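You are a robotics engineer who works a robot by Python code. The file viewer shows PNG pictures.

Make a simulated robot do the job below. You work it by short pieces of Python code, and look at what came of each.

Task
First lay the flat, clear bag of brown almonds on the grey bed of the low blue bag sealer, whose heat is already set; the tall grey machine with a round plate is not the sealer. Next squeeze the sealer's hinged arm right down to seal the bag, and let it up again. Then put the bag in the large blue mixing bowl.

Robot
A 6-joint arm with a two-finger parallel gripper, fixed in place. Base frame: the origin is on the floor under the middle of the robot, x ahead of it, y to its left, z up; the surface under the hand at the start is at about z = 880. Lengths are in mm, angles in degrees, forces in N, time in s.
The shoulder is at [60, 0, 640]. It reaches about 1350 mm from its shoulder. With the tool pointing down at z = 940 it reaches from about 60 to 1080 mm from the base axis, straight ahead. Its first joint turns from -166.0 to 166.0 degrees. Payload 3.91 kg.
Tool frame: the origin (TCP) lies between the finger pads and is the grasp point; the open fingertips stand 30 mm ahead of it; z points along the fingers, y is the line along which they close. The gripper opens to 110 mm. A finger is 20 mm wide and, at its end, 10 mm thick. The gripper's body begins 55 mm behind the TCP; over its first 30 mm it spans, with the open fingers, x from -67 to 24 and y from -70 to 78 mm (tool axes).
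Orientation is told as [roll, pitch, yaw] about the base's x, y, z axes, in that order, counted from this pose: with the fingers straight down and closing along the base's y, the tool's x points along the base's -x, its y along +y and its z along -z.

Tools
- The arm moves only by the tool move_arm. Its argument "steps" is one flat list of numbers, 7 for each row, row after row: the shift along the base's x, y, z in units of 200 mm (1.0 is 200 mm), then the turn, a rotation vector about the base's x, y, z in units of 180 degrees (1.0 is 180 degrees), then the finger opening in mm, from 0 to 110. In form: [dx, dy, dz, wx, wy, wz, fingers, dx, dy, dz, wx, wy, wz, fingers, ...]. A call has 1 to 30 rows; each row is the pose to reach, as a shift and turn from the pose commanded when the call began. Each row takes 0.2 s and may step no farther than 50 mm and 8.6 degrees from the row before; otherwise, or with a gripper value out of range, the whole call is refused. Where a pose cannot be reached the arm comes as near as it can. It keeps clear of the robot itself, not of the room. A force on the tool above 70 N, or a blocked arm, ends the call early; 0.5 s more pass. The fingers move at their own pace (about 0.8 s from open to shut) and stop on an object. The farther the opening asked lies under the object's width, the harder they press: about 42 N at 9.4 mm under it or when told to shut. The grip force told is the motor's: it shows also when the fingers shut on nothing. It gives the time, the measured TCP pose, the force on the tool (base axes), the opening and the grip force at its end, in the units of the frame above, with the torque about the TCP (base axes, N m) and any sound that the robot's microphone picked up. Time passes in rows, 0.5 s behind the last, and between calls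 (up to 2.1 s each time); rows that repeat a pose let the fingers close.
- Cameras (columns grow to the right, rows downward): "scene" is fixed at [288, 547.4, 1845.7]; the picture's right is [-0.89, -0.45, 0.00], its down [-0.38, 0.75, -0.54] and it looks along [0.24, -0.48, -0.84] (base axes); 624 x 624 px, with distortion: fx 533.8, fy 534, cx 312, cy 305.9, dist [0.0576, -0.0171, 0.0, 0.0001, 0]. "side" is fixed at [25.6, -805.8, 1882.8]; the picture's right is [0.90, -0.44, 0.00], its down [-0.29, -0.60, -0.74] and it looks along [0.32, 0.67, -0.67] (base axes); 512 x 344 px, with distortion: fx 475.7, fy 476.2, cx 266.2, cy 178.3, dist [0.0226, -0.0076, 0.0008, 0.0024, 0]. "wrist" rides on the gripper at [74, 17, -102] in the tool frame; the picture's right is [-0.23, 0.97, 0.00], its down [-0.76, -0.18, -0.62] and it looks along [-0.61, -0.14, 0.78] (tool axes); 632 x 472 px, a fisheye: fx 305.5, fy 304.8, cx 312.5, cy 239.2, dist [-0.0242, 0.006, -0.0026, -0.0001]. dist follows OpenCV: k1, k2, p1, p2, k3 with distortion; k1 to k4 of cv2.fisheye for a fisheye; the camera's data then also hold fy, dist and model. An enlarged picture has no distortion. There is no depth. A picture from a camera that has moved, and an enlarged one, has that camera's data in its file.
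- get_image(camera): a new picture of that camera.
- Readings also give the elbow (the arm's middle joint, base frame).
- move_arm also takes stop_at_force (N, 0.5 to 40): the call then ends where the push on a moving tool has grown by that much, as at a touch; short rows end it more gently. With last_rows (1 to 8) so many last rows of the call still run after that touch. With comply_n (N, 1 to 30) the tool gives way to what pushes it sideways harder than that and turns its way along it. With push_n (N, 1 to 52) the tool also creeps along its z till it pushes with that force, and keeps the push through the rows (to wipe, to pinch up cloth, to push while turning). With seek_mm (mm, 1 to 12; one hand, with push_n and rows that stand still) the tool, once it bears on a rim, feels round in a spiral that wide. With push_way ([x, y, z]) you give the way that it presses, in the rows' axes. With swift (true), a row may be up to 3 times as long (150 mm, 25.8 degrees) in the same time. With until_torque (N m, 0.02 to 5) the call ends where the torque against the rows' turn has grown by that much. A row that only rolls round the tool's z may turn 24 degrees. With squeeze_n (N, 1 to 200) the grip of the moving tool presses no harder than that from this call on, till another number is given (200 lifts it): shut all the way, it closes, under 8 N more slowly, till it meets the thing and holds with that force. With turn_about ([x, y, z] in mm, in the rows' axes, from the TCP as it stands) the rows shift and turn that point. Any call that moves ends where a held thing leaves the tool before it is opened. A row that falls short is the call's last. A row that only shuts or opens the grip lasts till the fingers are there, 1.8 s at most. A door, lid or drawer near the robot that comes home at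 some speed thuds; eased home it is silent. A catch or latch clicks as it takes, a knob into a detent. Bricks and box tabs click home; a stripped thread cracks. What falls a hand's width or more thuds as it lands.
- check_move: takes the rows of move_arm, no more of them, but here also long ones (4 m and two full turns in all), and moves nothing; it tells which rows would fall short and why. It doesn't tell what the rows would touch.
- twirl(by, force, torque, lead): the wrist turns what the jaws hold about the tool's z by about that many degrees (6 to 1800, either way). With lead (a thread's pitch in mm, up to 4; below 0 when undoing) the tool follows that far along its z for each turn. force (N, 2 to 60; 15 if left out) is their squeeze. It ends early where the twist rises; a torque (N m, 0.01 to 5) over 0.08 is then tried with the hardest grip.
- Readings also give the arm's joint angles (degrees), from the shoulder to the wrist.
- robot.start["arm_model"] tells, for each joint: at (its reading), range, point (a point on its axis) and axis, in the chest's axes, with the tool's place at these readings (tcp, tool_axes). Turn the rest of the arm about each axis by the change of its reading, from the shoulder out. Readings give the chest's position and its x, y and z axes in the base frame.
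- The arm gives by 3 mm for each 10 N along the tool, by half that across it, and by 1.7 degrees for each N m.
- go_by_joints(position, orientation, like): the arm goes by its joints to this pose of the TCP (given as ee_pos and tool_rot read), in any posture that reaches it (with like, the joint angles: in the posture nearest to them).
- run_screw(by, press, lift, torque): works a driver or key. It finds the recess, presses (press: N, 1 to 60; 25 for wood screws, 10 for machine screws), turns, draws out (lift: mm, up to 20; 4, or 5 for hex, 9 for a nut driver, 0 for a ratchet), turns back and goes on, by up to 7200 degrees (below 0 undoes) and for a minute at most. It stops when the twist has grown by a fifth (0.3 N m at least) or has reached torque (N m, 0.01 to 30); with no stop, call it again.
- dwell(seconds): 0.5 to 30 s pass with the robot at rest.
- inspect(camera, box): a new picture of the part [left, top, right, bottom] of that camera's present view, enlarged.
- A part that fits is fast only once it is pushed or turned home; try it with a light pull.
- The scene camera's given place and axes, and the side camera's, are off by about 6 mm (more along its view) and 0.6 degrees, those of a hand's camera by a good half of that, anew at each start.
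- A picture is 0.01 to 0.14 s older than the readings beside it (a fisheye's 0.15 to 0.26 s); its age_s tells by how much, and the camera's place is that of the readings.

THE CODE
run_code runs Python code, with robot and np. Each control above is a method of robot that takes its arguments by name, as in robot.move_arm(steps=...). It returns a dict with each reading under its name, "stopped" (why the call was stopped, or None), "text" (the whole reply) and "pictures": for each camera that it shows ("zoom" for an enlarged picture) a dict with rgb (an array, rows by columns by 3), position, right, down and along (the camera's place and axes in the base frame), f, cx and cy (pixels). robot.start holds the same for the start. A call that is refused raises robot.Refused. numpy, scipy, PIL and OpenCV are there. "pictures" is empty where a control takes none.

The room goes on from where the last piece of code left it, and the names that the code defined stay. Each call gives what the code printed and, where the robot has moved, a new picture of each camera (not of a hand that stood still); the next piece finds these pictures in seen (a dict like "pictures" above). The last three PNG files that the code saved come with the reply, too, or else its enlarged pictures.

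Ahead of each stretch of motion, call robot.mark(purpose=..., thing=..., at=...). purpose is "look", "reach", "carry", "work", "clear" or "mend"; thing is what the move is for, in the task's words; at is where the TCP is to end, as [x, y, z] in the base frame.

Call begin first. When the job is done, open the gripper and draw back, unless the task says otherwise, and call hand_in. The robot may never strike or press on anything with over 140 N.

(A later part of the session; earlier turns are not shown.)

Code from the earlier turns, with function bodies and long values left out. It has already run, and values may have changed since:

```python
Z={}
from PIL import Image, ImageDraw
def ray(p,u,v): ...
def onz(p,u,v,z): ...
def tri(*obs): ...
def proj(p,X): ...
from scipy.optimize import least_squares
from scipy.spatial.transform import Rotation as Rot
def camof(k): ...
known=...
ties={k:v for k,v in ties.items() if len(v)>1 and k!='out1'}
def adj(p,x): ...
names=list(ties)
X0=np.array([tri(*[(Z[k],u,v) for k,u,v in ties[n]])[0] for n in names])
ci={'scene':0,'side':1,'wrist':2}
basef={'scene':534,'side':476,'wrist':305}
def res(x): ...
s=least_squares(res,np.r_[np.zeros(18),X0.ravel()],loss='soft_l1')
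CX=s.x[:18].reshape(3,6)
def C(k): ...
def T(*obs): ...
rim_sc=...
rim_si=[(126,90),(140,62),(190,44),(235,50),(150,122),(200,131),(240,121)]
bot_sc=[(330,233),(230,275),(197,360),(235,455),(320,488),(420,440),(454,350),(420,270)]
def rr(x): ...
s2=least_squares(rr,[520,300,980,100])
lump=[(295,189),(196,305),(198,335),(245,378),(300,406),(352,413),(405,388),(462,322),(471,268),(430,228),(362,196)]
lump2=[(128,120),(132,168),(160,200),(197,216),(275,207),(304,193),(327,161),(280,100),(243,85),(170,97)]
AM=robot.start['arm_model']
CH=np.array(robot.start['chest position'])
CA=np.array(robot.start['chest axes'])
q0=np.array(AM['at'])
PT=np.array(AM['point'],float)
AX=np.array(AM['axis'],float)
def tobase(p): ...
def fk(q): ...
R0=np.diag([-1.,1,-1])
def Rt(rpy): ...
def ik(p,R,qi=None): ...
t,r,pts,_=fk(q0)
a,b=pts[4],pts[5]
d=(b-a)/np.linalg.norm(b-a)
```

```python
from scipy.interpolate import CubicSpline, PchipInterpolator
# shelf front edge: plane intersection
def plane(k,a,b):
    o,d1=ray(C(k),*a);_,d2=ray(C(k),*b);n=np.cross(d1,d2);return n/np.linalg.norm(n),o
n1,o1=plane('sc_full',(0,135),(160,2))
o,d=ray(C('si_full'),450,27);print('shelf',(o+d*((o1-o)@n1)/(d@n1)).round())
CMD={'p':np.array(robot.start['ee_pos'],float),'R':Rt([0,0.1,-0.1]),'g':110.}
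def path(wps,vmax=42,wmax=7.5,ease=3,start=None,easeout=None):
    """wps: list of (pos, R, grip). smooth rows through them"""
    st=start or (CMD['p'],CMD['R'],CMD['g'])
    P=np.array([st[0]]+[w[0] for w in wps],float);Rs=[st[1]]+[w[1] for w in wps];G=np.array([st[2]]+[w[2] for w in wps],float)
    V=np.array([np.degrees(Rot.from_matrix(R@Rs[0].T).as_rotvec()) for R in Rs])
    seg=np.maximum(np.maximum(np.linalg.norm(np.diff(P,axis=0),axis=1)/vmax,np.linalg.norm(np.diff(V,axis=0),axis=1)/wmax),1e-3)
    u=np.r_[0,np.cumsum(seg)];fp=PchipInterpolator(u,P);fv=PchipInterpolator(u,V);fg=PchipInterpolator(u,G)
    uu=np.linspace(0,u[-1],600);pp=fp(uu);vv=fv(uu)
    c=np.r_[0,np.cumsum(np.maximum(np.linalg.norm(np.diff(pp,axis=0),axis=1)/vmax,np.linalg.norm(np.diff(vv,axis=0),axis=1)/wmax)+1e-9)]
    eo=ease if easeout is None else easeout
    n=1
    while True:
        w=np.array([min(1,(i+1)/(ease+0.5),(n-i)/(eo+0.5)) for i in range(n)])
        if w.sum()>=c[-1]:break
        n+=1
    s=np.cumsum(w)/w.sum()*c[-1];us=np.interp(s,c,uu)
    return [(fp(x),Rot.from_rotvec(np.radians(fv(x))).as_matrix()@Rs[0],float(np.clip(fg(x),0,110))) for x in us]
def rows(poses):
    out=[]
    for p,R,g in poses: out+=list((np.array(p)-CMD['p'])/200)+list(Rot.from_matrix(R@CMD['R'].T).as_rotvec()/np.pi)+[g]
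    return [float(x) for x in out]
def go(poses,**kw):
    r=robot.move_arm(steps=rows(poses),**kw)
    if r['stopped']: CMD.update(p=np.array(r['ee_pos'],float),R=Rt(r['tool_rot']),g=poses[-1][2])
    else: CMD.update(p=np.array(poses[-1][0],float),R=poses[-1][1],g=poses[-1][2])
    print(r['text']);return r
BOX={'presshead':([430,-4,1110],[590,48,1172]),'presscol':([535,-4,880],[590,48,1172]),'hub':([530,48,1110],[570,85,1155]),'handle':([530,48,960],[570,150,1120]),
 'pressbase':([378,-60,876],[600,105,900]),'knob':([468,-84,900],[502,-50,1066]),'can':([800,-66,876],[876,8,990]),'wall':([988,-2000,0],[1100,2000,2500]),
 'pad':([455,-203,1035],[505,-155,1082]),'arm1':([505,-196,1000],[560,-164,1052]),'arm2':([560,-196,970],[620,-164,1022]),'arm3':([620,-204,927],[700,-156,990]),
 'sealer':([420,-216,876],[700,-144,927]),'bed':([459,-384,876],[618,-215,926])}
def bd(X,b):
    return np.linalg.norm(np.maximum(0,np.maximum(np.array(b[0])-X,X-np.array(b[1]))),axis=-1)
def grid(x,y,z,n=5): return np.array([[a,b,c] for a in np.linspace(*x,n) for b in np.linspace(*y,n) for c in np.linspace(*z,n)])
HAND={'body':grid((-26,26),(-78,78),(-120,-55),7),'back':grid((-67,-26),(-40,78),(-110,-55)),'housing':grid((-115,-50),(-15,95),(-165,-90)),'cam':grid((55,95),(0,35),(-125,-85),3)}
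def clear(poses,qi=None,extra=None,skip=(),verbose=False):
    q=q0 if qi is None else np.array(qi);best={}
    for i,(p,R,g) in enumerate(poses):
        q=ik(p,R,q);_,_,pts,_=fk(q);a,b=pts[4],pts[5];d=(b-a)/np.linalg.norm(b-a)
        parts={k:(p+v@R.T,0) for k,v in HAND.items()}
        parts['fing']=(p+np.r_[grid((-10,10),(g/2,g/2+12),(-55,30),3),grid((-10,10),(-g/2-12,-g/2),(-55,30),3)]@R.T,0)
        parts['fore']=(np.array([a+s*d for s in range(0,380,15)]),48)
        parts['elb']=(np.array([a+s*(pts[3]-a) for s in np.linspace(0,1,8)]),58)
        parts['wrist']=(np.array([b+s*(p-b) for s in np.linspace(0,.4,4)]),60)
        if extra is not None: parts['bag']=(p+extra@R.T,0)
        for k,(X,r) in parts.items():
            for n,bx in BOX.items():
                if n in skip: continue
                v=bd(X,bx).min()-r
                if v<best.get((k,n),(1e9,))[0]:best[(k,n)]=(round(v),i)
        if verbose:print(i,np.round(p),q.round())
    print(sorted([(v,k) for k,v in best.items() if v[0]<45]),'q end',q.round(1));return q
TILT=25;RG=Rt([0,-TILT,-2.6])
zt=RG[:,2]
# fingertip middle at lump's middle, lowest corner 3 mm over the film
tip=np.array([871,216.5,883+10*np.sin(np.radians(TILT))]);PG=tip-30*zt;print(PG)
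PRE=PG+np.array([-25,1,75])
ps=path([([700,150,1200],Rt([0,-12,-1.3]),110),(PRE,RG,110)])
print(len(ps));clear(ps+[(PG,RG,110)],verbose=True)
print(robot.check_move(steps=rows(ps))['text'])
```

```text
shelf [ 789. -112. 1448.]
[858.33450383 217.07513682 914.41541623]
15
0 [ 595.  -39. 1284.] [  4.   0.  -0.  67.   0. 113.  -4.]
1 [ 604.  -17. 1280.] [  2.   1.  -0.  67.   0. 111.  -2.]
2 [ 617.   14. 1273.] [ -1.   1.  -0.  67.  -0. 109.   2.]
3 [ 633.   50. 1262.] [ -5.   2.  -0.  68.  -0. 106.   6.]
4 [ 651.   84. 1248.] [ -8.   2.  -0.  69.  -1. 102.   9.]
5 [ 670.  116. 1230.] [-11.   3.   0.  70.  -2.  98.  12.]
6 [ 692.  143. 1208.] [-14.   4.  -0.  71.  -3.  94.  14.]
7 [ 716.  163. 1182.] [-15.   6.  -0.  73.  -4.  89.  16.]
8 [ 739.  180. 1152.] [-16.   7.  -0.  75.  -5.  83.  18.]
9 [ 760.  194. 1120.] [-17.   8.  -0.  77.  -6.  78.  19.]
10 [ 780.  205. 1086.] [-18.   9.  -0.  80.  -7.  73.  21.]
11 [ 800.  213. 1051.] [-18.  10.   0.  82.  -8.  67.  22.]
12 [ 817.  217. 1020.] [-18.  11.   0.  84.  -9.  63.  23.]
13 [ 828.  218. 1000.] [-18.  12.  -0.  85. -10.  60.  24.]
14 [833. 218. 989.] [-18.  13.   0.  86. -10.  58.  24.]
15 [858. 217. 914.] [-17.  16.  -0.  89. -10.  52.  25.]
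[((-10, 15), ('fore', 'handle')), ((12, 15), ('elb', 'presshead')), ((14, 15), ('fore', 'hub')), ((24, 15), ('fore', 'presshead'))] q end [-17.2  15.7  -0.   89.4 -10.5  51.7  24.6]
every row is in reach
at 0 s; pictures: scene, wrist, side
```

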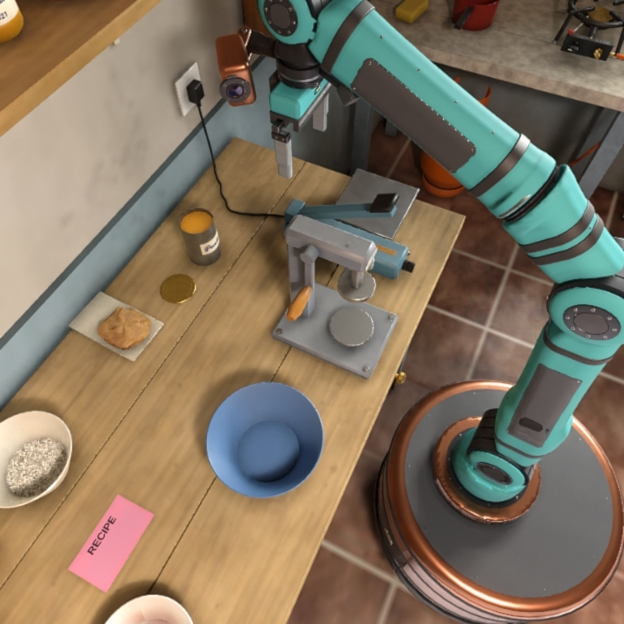

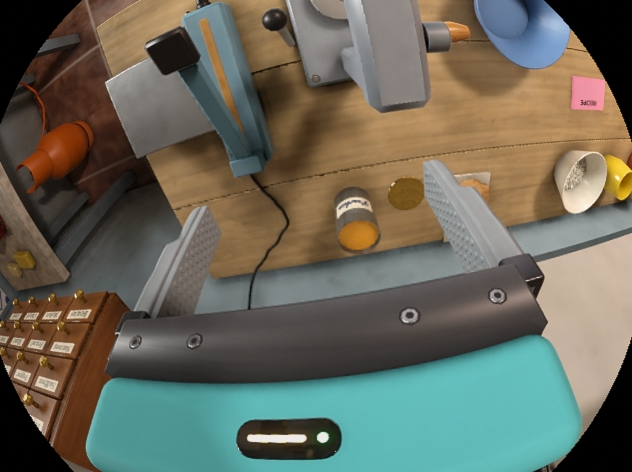

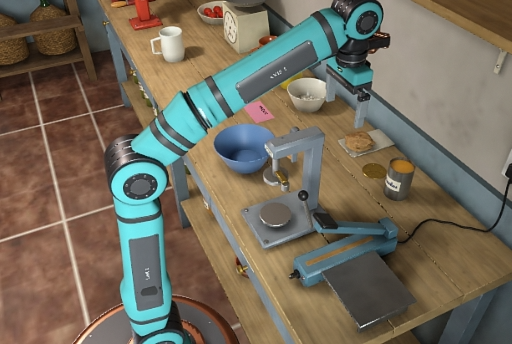

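```python
print('hub',T(('sc_seal',138,388),('wr_mid',492,158)),T(('sc_seal',150,372),('si_bowl',314,62),('wr_mid',468,165)))
print('handle tip',T(('sc_seal',74,615),('wr_mid',540,132)))
o,d=ray(C('si_full'),510,53);print('shelf',(o+d*((o1-o)@n1)/(d@n1)).round())
o,d=ray(C('si_full'),392,2);print('shelf',(o+d*((o1-o)@n1)/(d@n1)).round())
BOX['shelf']=([770,-2000,1400],[1000,2000,1490])
BOX['handle']=([520,48,960],[570,150,1060]);BOX['lever']=([530,48,960],[570,80,1130])
ps=path([([660,150,1195],Rt([0,-13,-1.3]),110),(PRE,RG,110)])
clear(ps+[(PG,RG,110)])
```

```text
hub (array([ 526.8,   67.3, 1156. ]), [0.5, 0.5]) (array([ 526.2,   56.9, 1153.6]), [1.4, 2.1, 2.4])
handle tip (array([ 527.1,  134. , 1060.7]), [0.2, 0.2])
shelf [ 727. -311. 1494.]
shelf [ 888.  196. 1374.]
[((12, 15), ('elb', 'presshead')), ((14, 15), ('fore', 'hub')), ((24, 15), ('fore', 'presshead')), ((28, 15), ('fore', 'lever')), ((38, 6), ('housing', 'shelf'))] q end [-17.2  15.7  -0.   89.4 -10.5  51.7  24.6]
at 0 s; pictures: none, as the robot has not moved
```

```python
BOX['hub']=([508,48,1135],[545,70,1175]);BOX['lever']=([515,48,1040],[540,70,1156]);BOX['handle']=([512,48,1045],[542,138,1076])
Z['si_shelf']=robot.inspect(camera='side',box=[380,0,512,90])['pictures']['zoom']
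Z['sc_shelf']=robot.inspect(camera='scene',box=[0,0,180,180])['pictures']['zoom']
```

```text
at 0 s; pictures: 028_zoom.png, 029_zoom.png
```

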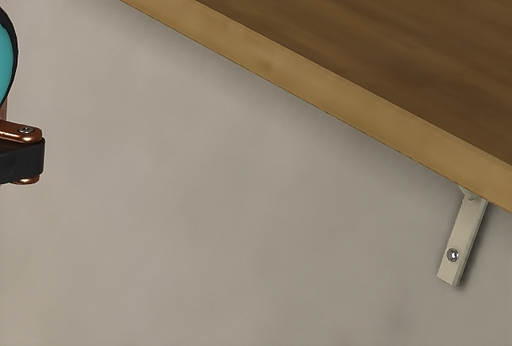

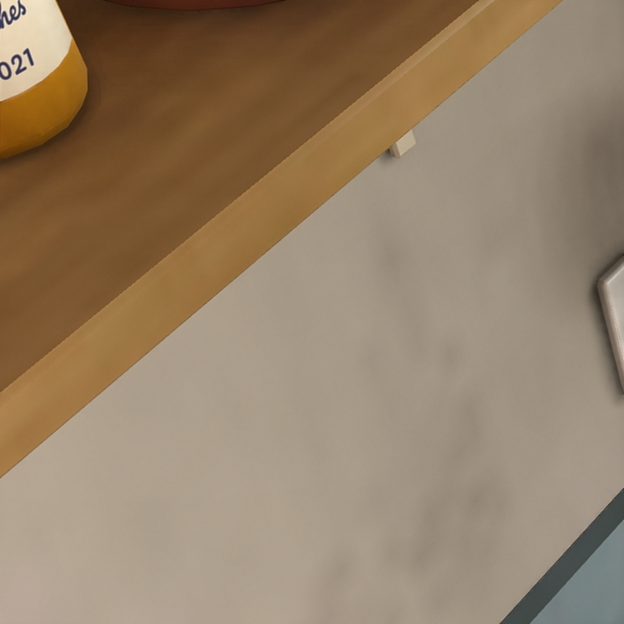

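```python
n1,o1=plane('sc_shelf',(0,478),(562,0))
for uv in((120,0),(511,212)):
    o,d=ray(C('si_shelf'),*uv);print('shelf',(o+d*((o1-o)@n1)/(d@n1)).round())
print('bracket',T(('sc_shelf',403,148),('si_shelf',448,281)))
clear(ps+[(PG,RG,110)])
```

```text
shelf [ 748.  -23. 1481.]
shelf [ 743. -307. 1485.]
bracket (array([ 986.6, -111.4, 1289.3]), [0.1, 0.1])
[((12, 15), ('elb', 'presshead')), ((19, 15), ('fore', 'hub')), ((24, 15), ('fore', 'lever')), ((24, 15), ('fore', 'presshead')), ((36, 15), ('elb', 'hub')), ((38, 6), ('housing', 'shelf')), ((40, 15), ('fore', 'handle'))] q end [-17.2  15.7  -0.   89.4 -10.5  51.7  24.6]
at 0 s; pictures: none, as the robot has not moved
```

```python
BOX['shelf']=([740,-2000,1480],[1000,2000,1515]);BOX['brace']=([800,-130,1289],[1000,-95,1480])
ps=path([([665,150,1195],Rt([0,-13,-1.3]),110),(PRE,RG,110)])
clear(ps)
robot.mark(purpose='reach',thing='bag of almonds',at=[float(x) for x in PG.round()])
r=go(ps)
```

```text
[((32, 14), ('elb', 'presshead')), ((34, 14), ('fore', 'hub')), ((40, 14), ('fore', 'presshead'))] q end [-17.8  12.5   0.   85.8 -10.   58.5  23.9]
time: 4.3
ee_pos: [833.5, 217.0, 991.5]
tool_rot: [0.0, -25.1, -2.8]
ft_force: [0.5, -0.1, -0.4]
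moment: [-0.01, -0.03, 0.01]
gripper_width: 110.0
grasp_force: 0.0
joint angles: [-17.9, 11.9, 0.0, 86.0, -10.1, 58.5, 24.1]
elbow: [218.7, 50.1, 1210.2]
joints allow a turn about the tool's z of: [140.0, -190.0]
chest position: [62.8, 1.2, 638.4]
chest axes: [[1.0, 0.0, -0.0039], [0.0, 1.0, -0.0009], [0.0039, 0.0009, 1.0]]
at 4 s; pictures: scene, wrist, side
```

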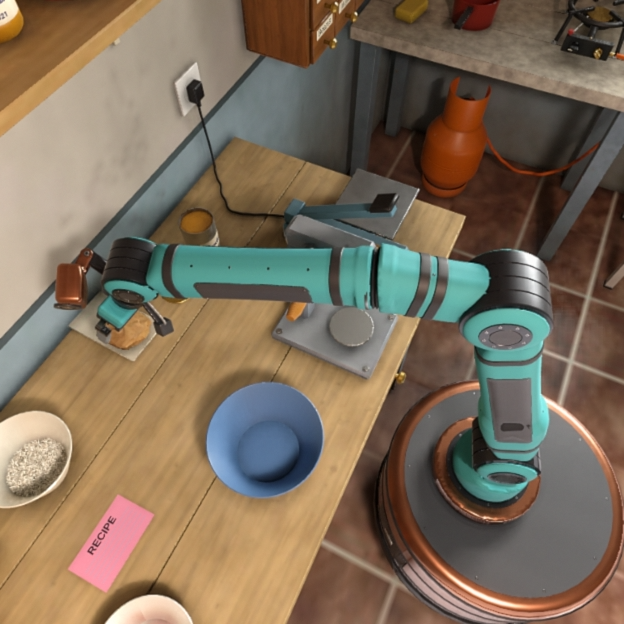

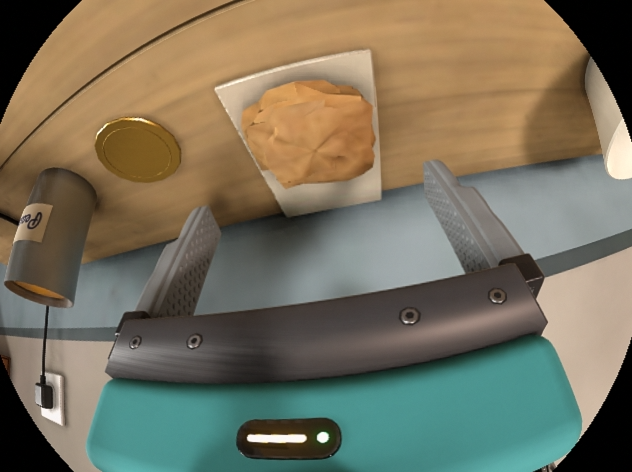

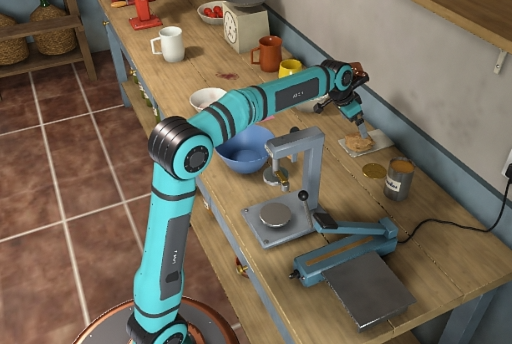

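```python
POSE={}
POSE['a']=(np.array(robot.start['ee_pos'],float),Rt(robot.start['tool_rot']))
POSE['b']=(np.array(r['ee_pos'],float),Rt(r['tool_rot']))
Z['wr_b_bag']=robot.inspect(camera='wrist',box=[200,30,400,230])['pictures']['zoom']
Z['sc_b_hand']=robot.inspect(camera='scene',box=[45,225,185,365])['pictures']['zoom']
Z['si_b_hand']=robot.inspect(camera='side',box=[270,55,420,165])['pictures']['zoom']
print({a:b for a,b in Z['wr_b_bag'].items() if a!='rgb'})
```

```text
{'position': array([ 724.2,  238.8, 1052.3]), 'right': array([0.2515, 0.963 , 0.097 ]), 'down': array([ 0.4161, -0.1981,  0.8875]), 'along': array([ 0.8739, -0.1829, -0.4504]), 'f': 736.7, 'cx': 358.5, 'cy': 654.2, 'age_s': 0.211}
at 4 s; pictures: 032_zoom.png, 033_zoom.png, 034_zoom.png
```

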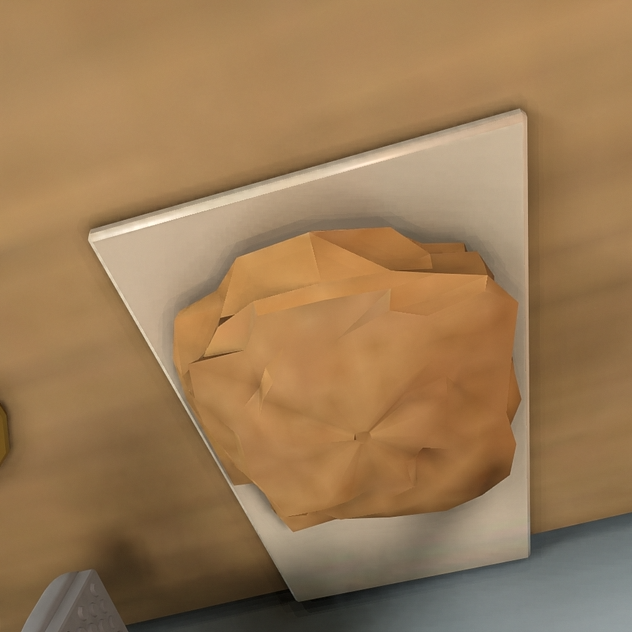

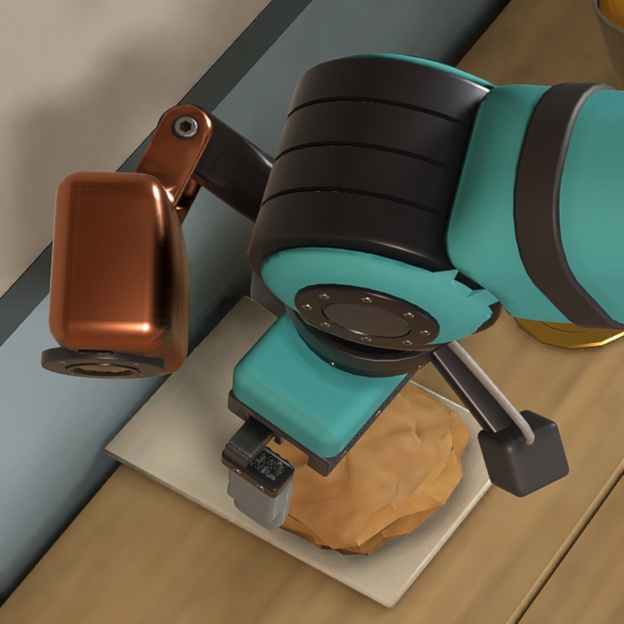

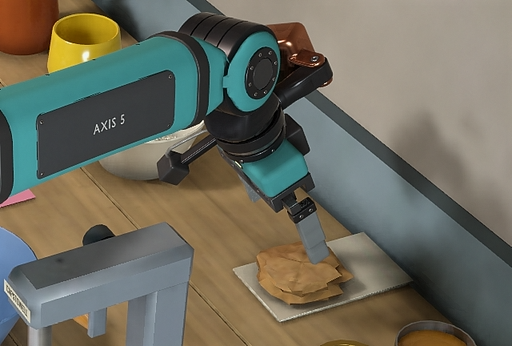

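```python
def adjk(k,x):
    p=Z[k];c=camof(k);x=x[6*ci[c]:6*ci[c]+6]
    if c!='wrist': return adj(p,x)
    M=np.array([p['right'],p['down'],p['along']]).T
    return adj(p,np.r_[M@x[:3],M@x[3:]])
ties['bagA'].append(('wr_b_bag',299,601));ties['bagB'].append(('wr_b_bag',529,557));ties['bagC'].append(('wr_b_bag',526,117));ties['bagD'].append(('wr_b_bag',90,240));ties['lump'].append(('wr_b_bag',362,436))
ties['boltb']=[('sc_b_hand',185,126),('si_b_hand',315,59)]
pb,Rb=POSE['b']
known+=[('si_b_hand',312,264,pb+Rb@[10,-65,30]),('si_b_hand',329,255,pb+Rb@[-10,-65,30])]
def BA():
    global CX,PTS
    names=list(ties)
    X0=np.array([tri(*[(Z[k],u,v) for k,u,v in ties[n]])[0] for n in names])
    def res(x):
        r=[]
        for i,(sp,sr) in enumerate([(5,.5),(5,.5),(2.5,.35)]):
            r+=list(x[6*i:6*i+3]/sp)+list(x[6*i+3:6*i+6]/sr)
        P=x[18:].reshape(-1,3);cache={}
        def e(k,u,v,X,s=0.4):
            if k not in cache:cache[k]=adjk(k,x)
            p=cache[k];c=camof(k);return list((proj(p,X)-[u,v])/max(1.0,(s*p['f']/basef[c])))
        for k,u,v,X in known: r+=e(k,u,v,X,0.8 if k[:2]!='wr' else 2)
        for n,X in zip(names,P):
            for k,u,v in ties[n]: r+=e(k,u,v,X,0.4 if k[:2]!='wr' else 0.8)
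        return np.array(r)
    s=least_squares(res,np.r_[np.zeros(18),X0.ravel()],loss='soft_l1')
    CX=s.x[:18].copy();print(CX.reshape(3,6).round(2));PTS=dict(zip(names,s.x[18:].reshape(-1,3)))
    for n,X in PTS.items():print(n,X.round(1))
    print(np.abs(res(s.x)).max(),res(s.x).std())
def C(k): return adjk(k,CX)
BA()
print('bolt in tool',POSE['a'][1].T@(PTS['bolt']-POSE['a'][0]),Rb.T@(PTS['boltb']-pb))
lw=[(175,320),(175,365),(235,483),(295,530),(440,512),(511,473),(521,400),(517,305),(465,243),(392,228),(312,230),(238,257)]
for z in (886,892,898):print(z,np.array([onz(C('wr_b_bag'),u,v,z)[:2] for u,v in lw]).round(0).tolist())
```

```text
[[-3.27 -5.71 -1.88  0.1  -0.21 -0.67]
 [-3.39  1.06 -1.34  0.11  0.02 -0.22]
 [ 0.57 -5.96  1.74 -0.18 -0.33 -0.15]]
bagA [983.8 160.3 881.8]
bagB [988.1 258.1 882. ]
bagC [819.6 266.4 881.8]
bagD [814.9 168.4 882.4]
lump [869.7 215.7 908.2]
bed1 [ 617.3 -383.5  925.4]
bed2 [ 459.4 -382.1  926.6]
bed3 [ 460.7 -215.3  927.4]
st1 [ 439.  -184.9  927.6]
st2 [ 439.6 -172.5  927.1]
bolt [ 675.7  -47.4 1429.6]
tabcorner [ 977.  -399.4  875.8]
pbolt1 [393.1 -44.6 896.5]
out2 [ 984.9 -229.9 1141.8]
out3 [ 983.4 -227.6 1061.5]
boltb [ 850.1  218.6 1157. ]
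2.3822326993546956 0.4815578448159427
bolt in tool [ -84.16920929    2.67226437 -144.36115749] [ -85.20671448    2.4477728  -142.89565068]
886 [[837.0, 178.0], [850.0, 171.0], [899.0, 167.0], [930.0, 177.0], [940.0, 228.0], [927.0, 255.0], [895.0, 260.0], [862.0, 261.0], [840.0, 250.0], [831.0, 235.0], [826.0, 217.0], [827.0, 199.0]]
892 [[833.0, 180.0], [845.0, 174.0], [893.0, 170.0], [922.0, 179.0], [931.0, 229.0], [920.0, 254.0], [889.0, 259.0], [856.0, 260.0], [836.0, 250.0], [827.0, 235.0], [822.0, 218.0], [823.0, 201.0]]
898 [[829.0, 182.0], [840.0, 177.0], [886.0, 173.0], [915.0, 182.0], [923.0, 229.0], [912.0, 254.0], [882.0, 258.0], [851.0, 259.0], [832.0, 250.0], [823.0, 235.0], [818.0, 219.0], [819.0, 202.0]]
at 4 s; pictures: none, as the robot has not moved
```

```python
def intool(k,pose):
    p=C(k);t,R=POSE[pose];q=dict(p);q['position']=R.T@(p['position']-t)
    for n in('right','down','along'):q[n]=R.T@p[n]
    return q
A_,B_=intool('sc_hand','a'),intool('sc_b_hand','b')
for n,a,b in(('tfl',(100,235),(55,340)),('tfr',(185,218),(160,335)),('tbl',(90,132),(62,178)),('tbr',(160,117),(152,176)),('bfr',(213,335),(183,370)),('lens',(150,295),(103,368))):
    print(n,tri((A_,*a),(B_,*b)))
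PG=np.array([858.0,216.4,914.2])
ps=path([(PG+[-5,0.2,28],RG,110),(PG,RG,108)],vmax=25,ease=2)
r=go(ps)
```

```text
tfl (array([ -66.2,   93.2, -144.2]), [0.3, 0.3])
tfr (array([ -41.1,   71.1, -145.3]), [0.3, 0.3])
tbl (array([ -99.8,   46.4, -151.3]), [1.1, 1.1])
tbr (array([ -77.9,   27.6, -153. ]), [0.9, 0.9])
bfr (array([-39.6,  61.8, -86.5]), [0.9, 0.9])
lens (array([ -53.8,   84.7, -116. ]), [0.3, 0.3])
time: 5.8
ee_pos: [857.1, 215.4, 915.6]
tool_rot: [0.0, -25.1, -2.8]
ft_force: [0.0, -0.3, 0.2]
moment: [0.0, 0.02, -0.01]
gripper_width: 110.0
grasp_force: 0.1
joint angles: [-17.2, 15.0, 0.0, 89.8, -10.7, 51.7, 24.8]
elbow: [246.3, 62.1, 1198.2]
joints allow a turn about the tool's z of: [140.0, -190.0]
chest position: [63.0, 1.3, 638.4]
chest axes: [[1.0, 0.0, -0.0043], [0.0, 1.0, -0.001], [0.0043, 0.001, 1.0]]
at 6 s; pictures: scene, wrist, side
```

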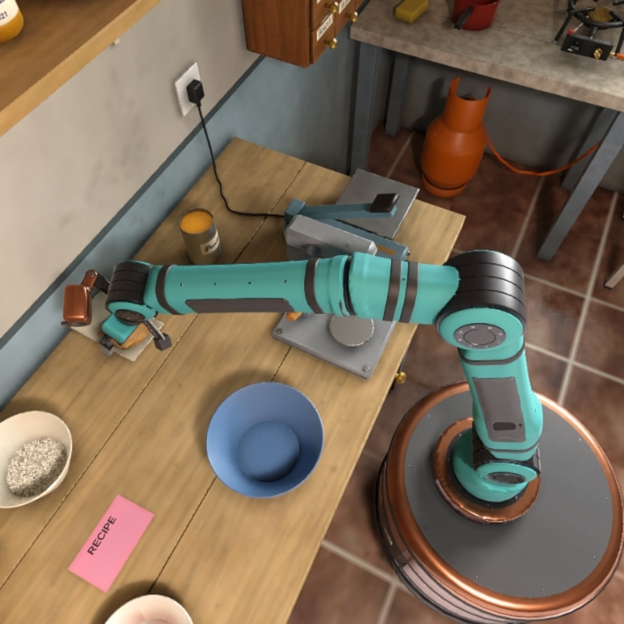

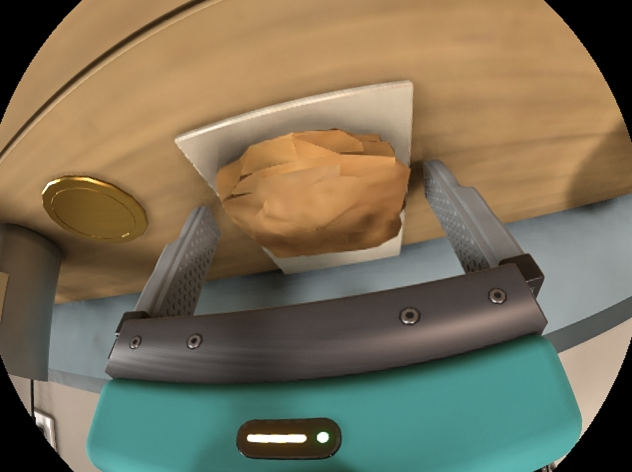

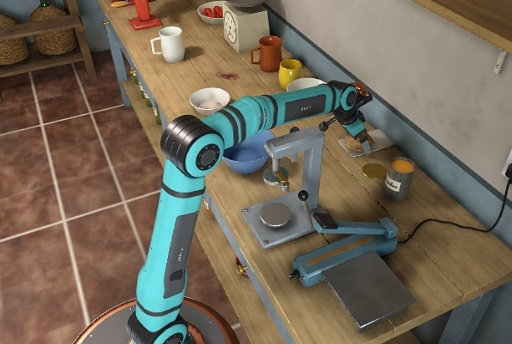

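```python
HAND['housing']=grid((-105,-36),(20,100),(-158,-84));HAND['bracket']=grid((-98,-30),(-10,20),(-150,-115),3)
r=go([(PG,RG,0)],squeeze_n=25)
POSE['c']=(np.array(r['ee_pos'],float),Rt(r['tool_rot']))
Z['wr_c_bag']=robot.inspect(camera='wrist',box=[160,40,460,300])['pictures']['zoom']
Z['si_c_bag']=robot.inspect(camera='side',box=[320,110,410,170])['pictures']['zoom']
```

```text
time: 7.4
ee_pos: [857.4, 215.6, 915.6]
tool_rot: [-0.2, -25.1, -2.6]
ft_force: [1.1, 1.7, 1.9]
mean force: [-0.26, -0.18, 0.51]
moment: [-0.14, -0.02, 0.03]
gripper_width: 76.6
grasp_force: 15.1
joint angles: [-17.2, 15.0, 0.0, 89.7, -10.8, 51.8, 24.8]
elbow: [246.3, 62.1, 1198.2]
joints allow a turn about the tool's z of: [140.0, -190.0]
chest position: [62.9, 1.2, 638.4]
chest axes: [[1.0, 0.0001, -0.004], [-0.0001, 1.0, -0.001], [0.004, 0.001, 1.0]]
at 7 s; pictures: scene, wrist, side, 038_zoom.png, 039_zoom.png
```

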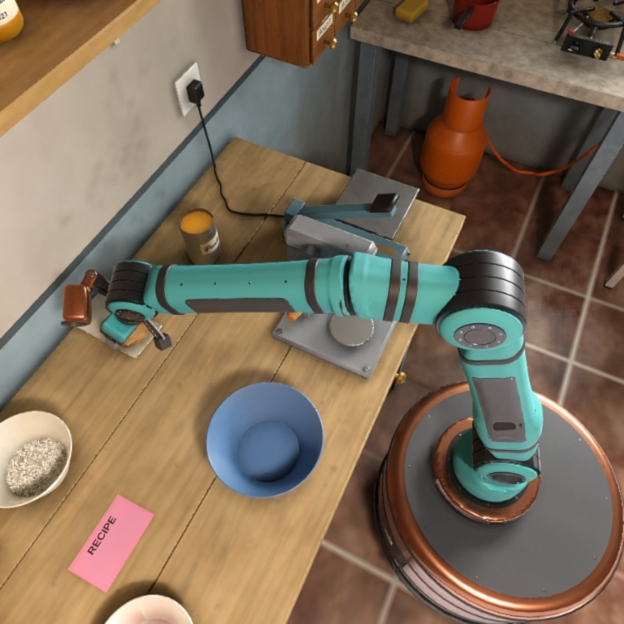

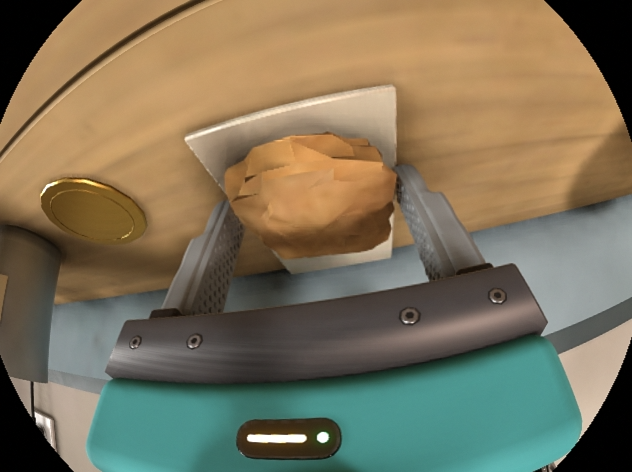

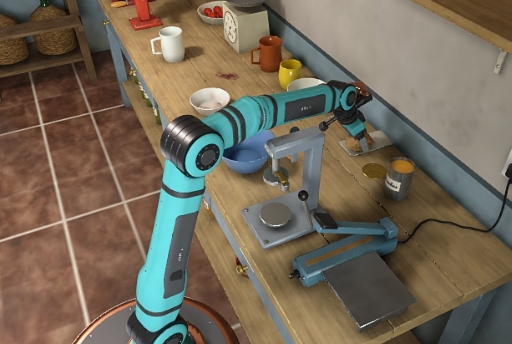

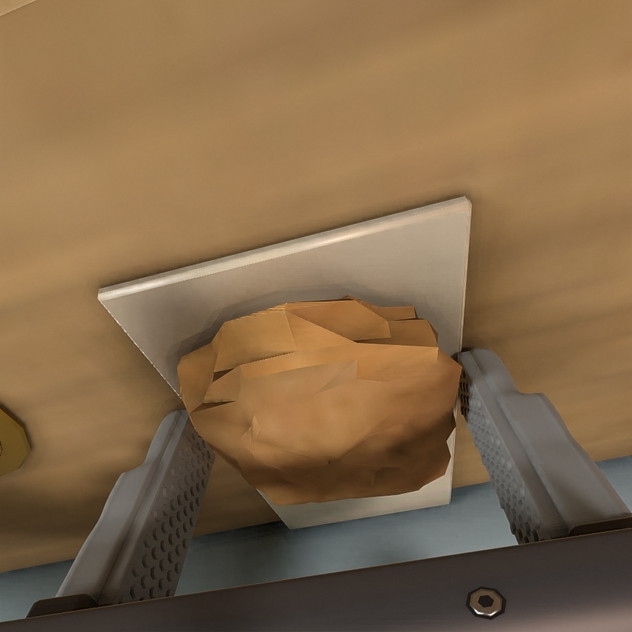

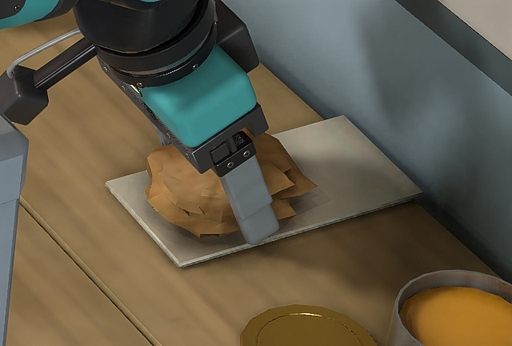

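```python
r=robot.get_image(camera='wrist');print(r['text'])
Z['wr_c_bag']=robot.inspect(camera='wrist',box=[160,40,460,300])['pictures']['zoom']
for uv in((99,296),(470,204),(289,528),(450,503)):print(onz(C('wr_c_bag'),*uv,882).round(1))
```

```text
taken
[815.3 175.1 882. ]
[819.6 260.  882. ]
[982.1 166.3 882. ]
[987.4 251.9 882. ]
at 7 s; pictures: 042_zoom.png
```

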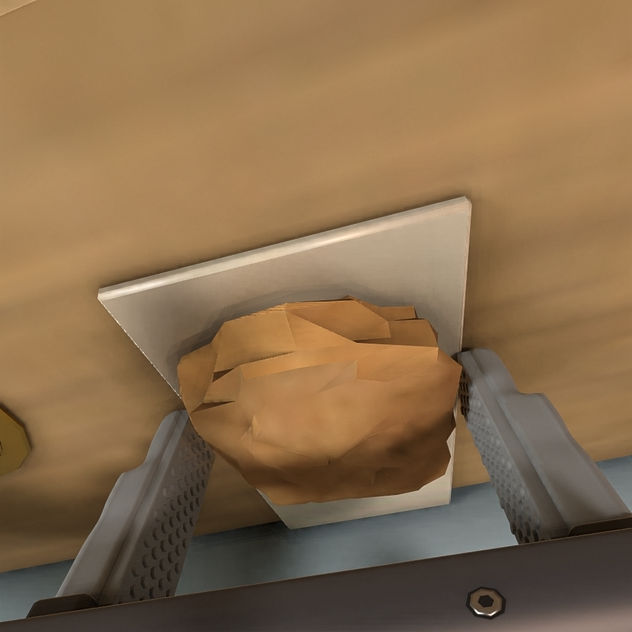

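```python
pc,Rc=POSE['c']
BAG=(grid((815,988),(165,262),(878,882),5)-pc)@Rc
robot.mark(purpose='carry',thing='bag of almonds',at=[538,-287,962])
ps=path([(PG+[-3,0,20],RG,0),(PG+[-25,0,75],RG,0)],vmax=25,ease=2)
r=go(ps)
POSE['d']=(np.array(r['ee_pos'],float),Rt(r['tool_rot']))
Z['wr_d_bag']=robot.inspect(camera='wrist',box=[160,40,460,300])['pictures']['zoom']
Z['si_d_bag']=robot.inspect(camera='side',box=[315,90,405,150])['pictures']['zoom']
Z['sc_d_bag']=robot.inspect(camera='scene',box=[45,250,175,380])['pictures']['zoom']
```

```text
time: 8.9
ee_pos: [839.8, 216.3, 974.2]
tool_rot: [-0.4, -25.2, -2.5]
ft_force: [0.2, -0.1, 0.5]
moment: [-0.01, -0.01, 0.0]
gripper_width: 46.8
grasp_force: 0.1
joint angles: [-17.7, 12.7, 0.0, 86.8, -10.5, 57.0, 24.2]
elbow: [224.7, 52.7, 1212.1]
joints allow a turn about the tool's z of: [140.0, -190.0]
chest position: [63.1, 1.3, 638.4]
chest axes: [[1.0, 0.0, -0.0043], [0.0, 1.0, -0.001], [0.0043, 0.001, 1.0]]
stopped in row 5: the held thing left the tool; the commanded pose is now the measured one
at 9 s; pictures: scene, wrist, side, 044_zoom.png, 045_zoom.png, 046_zoom.png
```

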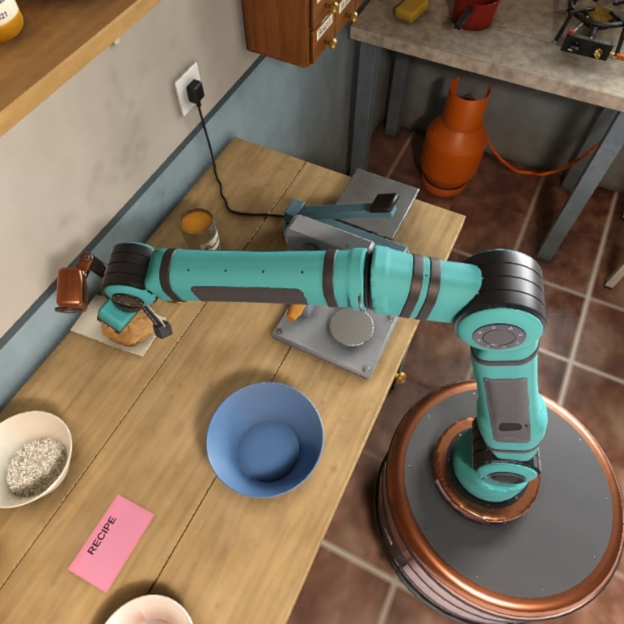

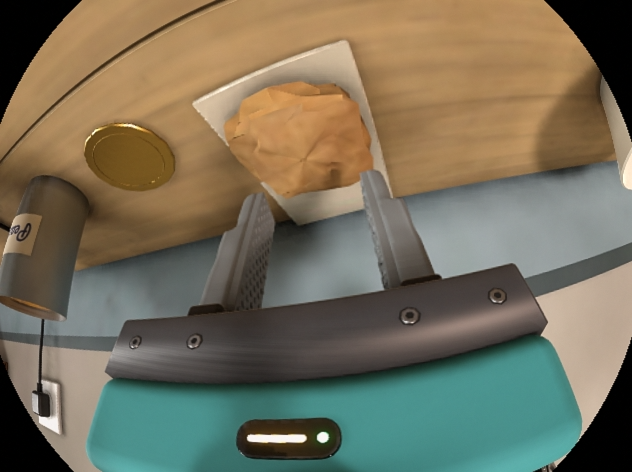

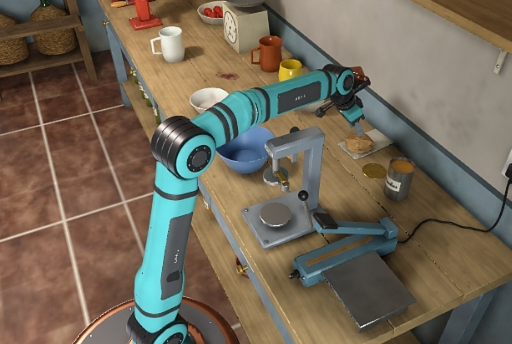

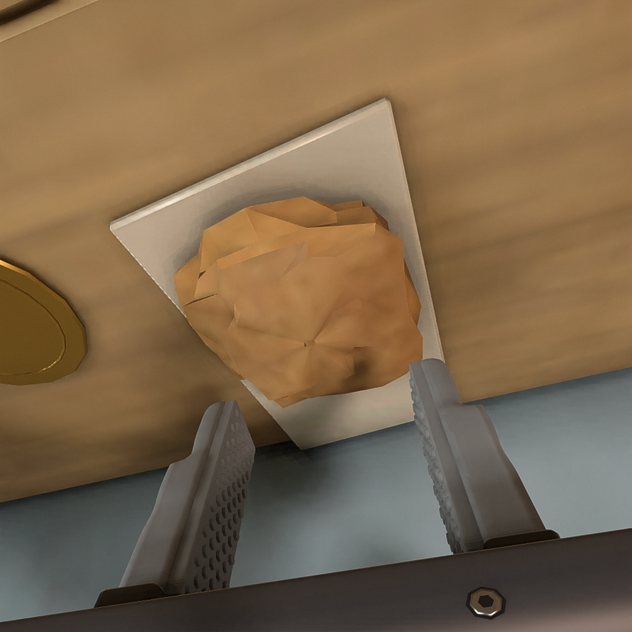

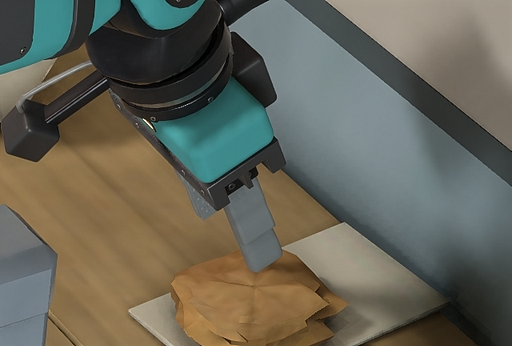

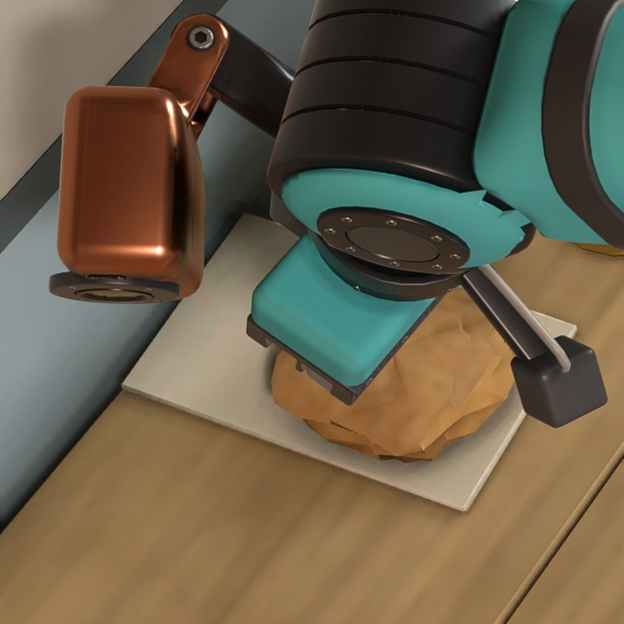

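```python
cD=T(('wr_d_bag',111,229),('sc_d_bag',576,328));cC=T(('wr_d_bag',390,104),('sc_d_bag',468,510),('si_d_bag',128,308))
cA=T(('wr_d_bag',303,449),('sc_d_bag',243,214),('si_d_bag',449,303));cB=T(('sc_d_bag',122,385),('si_d_bag',345,223))
print(cA,cB,cC,cD,T(('wr_d_bag',309,343),('si_d_bag',251,286)))
Z['wr_d_2']=robot.inspect(camera='wrist',box=[185,30,385,230])['pictures']['zoom']
Z['si_d_2']=robot.inspect(camera='side',box=[330,122,400,168])['pictures']['zoom']
for k in('wr_c_bag','si_c_bag'):
    im=Image.fromarray(Z[k]['rgb']);im=im.resize((im.width*2,im.height*2),Image.LANCZOS);im.save(k+'.png')
Image.fromarray(Z['si_d_2']['rgb']).resize((1024,692),Image.LANCZOS).save('si_d_2.png')
```

```text
(array([986.6, 171.4, 881.4]), [0.6, 0.8, 0.7]) (array([977.6, 264.9, 882.1]), [0.2, 0.2]) (array([808.5, 249.9, 883.4]), [1.3, 1.2, 0.2]) (array([821.3, 153.7, 877.4]), [0.9, 0.9]) (array([865. , 209. , 908.9]), [0.2, 0.2])
at 10 s; pictures: wr_c_bag.png, si_c_bag.png, si_d_2.png
```

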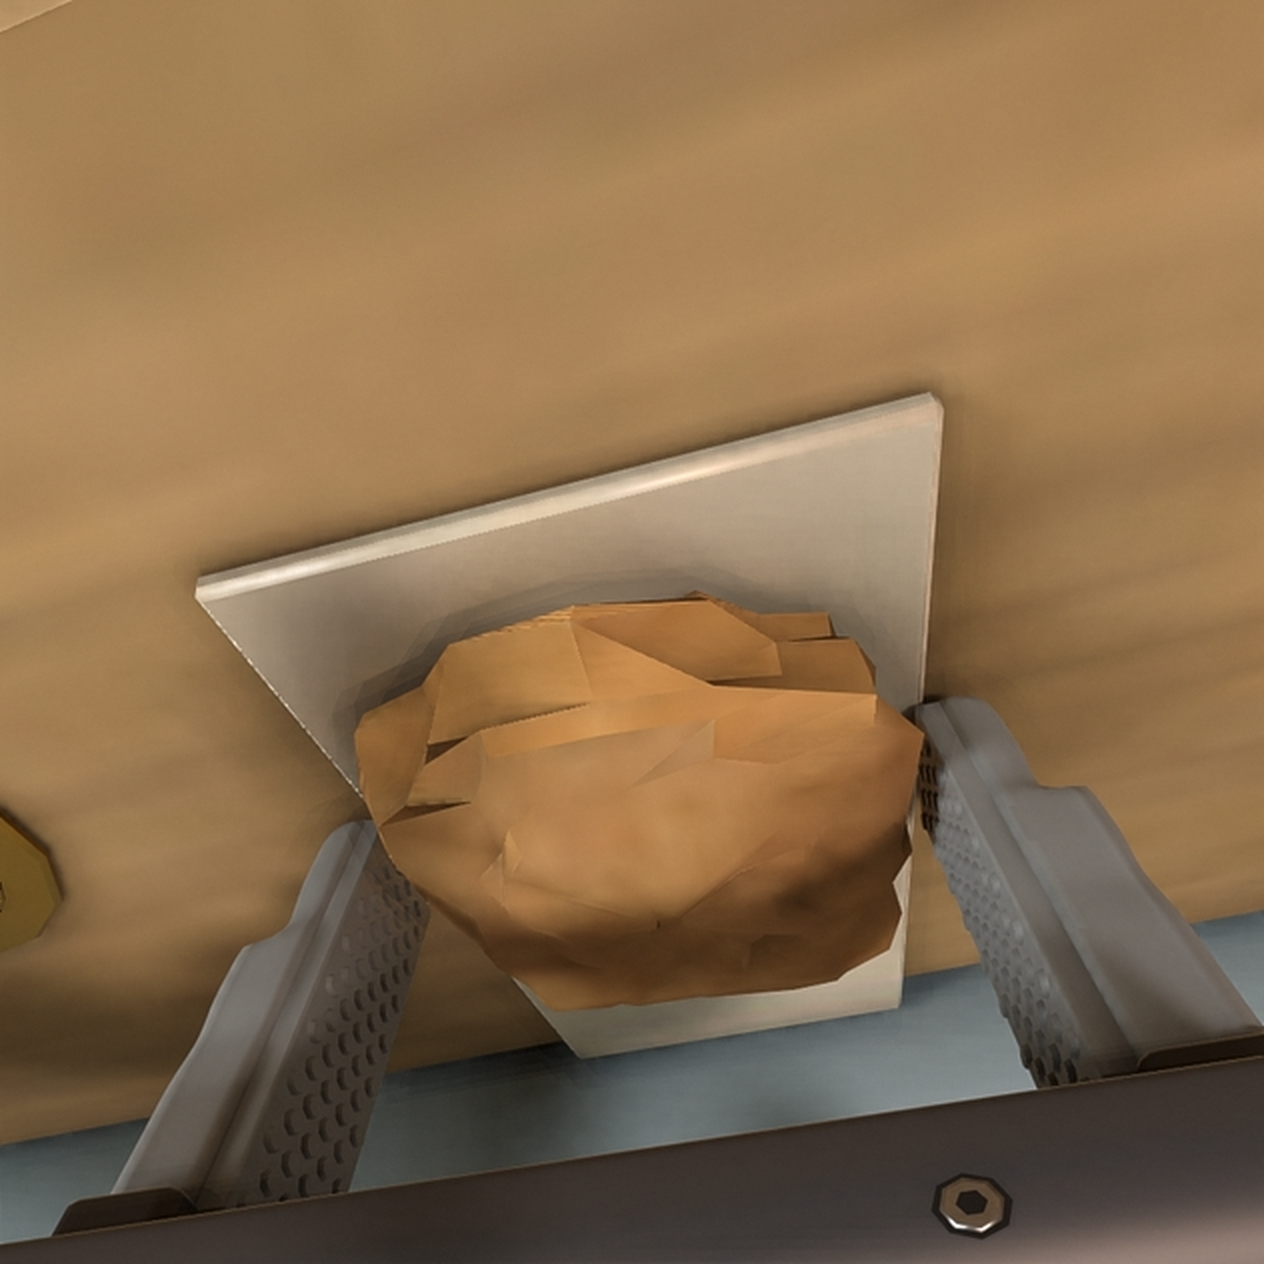

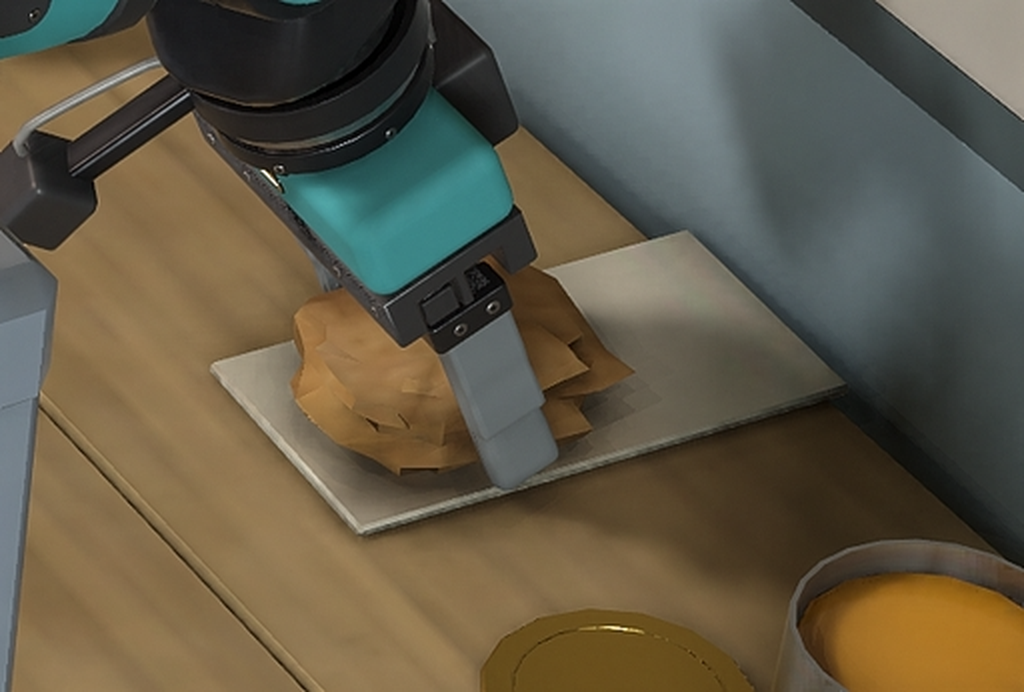

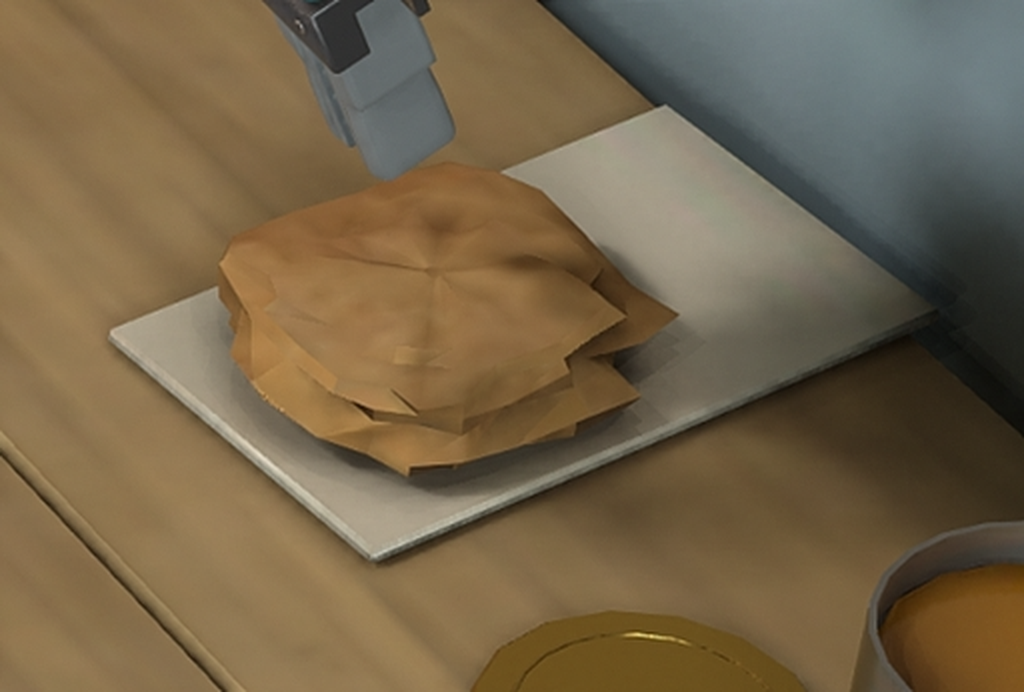

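```python
pw=intool('wr_c_bag','c')
for uv in((918/2,708/2),(375/2,822/2)):
    o,d=ray(pw,*uv);print('tip',(o+d*(30-o[2])/d[2]).round(1),(o+d*(10-o[0])/d[0]).round(1))
pw0=intool('wr_mid','a')
for uv in((406,416),(89,483)):
    o,d=ray(pw0,*uv);print('open tip',(o+d*(30-o[2])/d[2]).round(1),(o+d*(10-o[0])/d[0]).round(1))
for uv in((921/2,700/2),(360/2,796/2)):
    X=onz(C('wr_c_bag'),*uv,882);print('film edge',X.round(1),(Rc.T@(X-pc)).round(1))
# lump vertices: first pose of the bag
for n,o in {'spikeA':[('sc_bag',295,189),('si_bag2',327,161),('wr_b_bag',295,530)],'spike2':[('sc_bag',362,196),('si_bag2',304,193),('wr_b_bag',235,483)],
 'spike3':[('sc_bag',324,198),('si_bag2',301,157)],'v4':[('sc_bag',471,268),('si_bag2',197,215),('wr_b_bag',175,320)],'v5':[('sc_bag',340,402),('wr_b_bag',487,275)],'v6':[('sc_bag',352,413),('wr_b_bag',465,243)],'v7':[('sc_bag',314,407),('wr_b_bag',517,305)],'v8':[('sc_bag',462,322),('wr_b_bag',238,257)]}.items():
    print(n,T(*o))
cs={}
for n,uv in {'A':(937,311),'B':(664,105),'C':(109,333),'D':(374,555)}.items():
    print(n,onz(C('si_d_2'),uv[0]/2,uv[1]/2,882).round(1))
for uv in ((111,229),(390,104),(303,449)):print(onz(C('wr_d_bag'),*uv,882).round(1))
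for uv in ((576,328),(468,508),(243,214),(122,385)):print(onz(C('sc_d_bag'),*uv,882).round(1))
```

```text
tip [ 8.5 41.6 30. ] [10.  41.1 27.1]
tip [  8.3 -42.2  30. ] [ 10.  -40.8  26.8]
open tip [ 9.9 55.2 30. ] [10.  55.1 29.8]
open tip [  9.7 -55.4  30. ] [ 10.  -55.1  29.3]
film edge [866.2 257.8 882. ] [ 8.  42.7 33.2]
film edge [857.3 172.2 882. ] [ 12.5 -43.3  31.4]
spikeA (array([917. , 181.2, 896.5]), [0.9, 0.6, 0.3])
spike2 (array([894.7, 169.6, 890.7]), [0.7, 0.2, 0.6])
spike3 (array([899.6, 182.5, 904.1]), [0.3, 0.3])
v4 (array([834.7, 179.2, 890.7]), [1.1, 0.6, 0.6])
v5 (array([841.4, 253.2, 898.2]), [0.6, 0.6])
v6 (array([843.3, 250.4, 882.9]), [0.6, 0.6])
v7 (array([848.9, 259.3, 900.1]), [0.4, 0.4])
v8 (array([827.4, 198.9, 885.6]), [0.2, 0.2])
A [986.3 170.9 882. ]
B [977.6 266.3 882. ]
C [808.2 249.1 882. ]
D [817.7 154.  882. ]
[819.6 156.2 882. ]
[810.7 250.4 882. ]
[985.8 172.2 882. ]
[817.8 155.4 882. ]
[808.5 248.6 882. ]
[986.8 170.8 882. ]
[977.9 264.9 882. ]
at 10 s; pictures: none, as the robot has not moved
```

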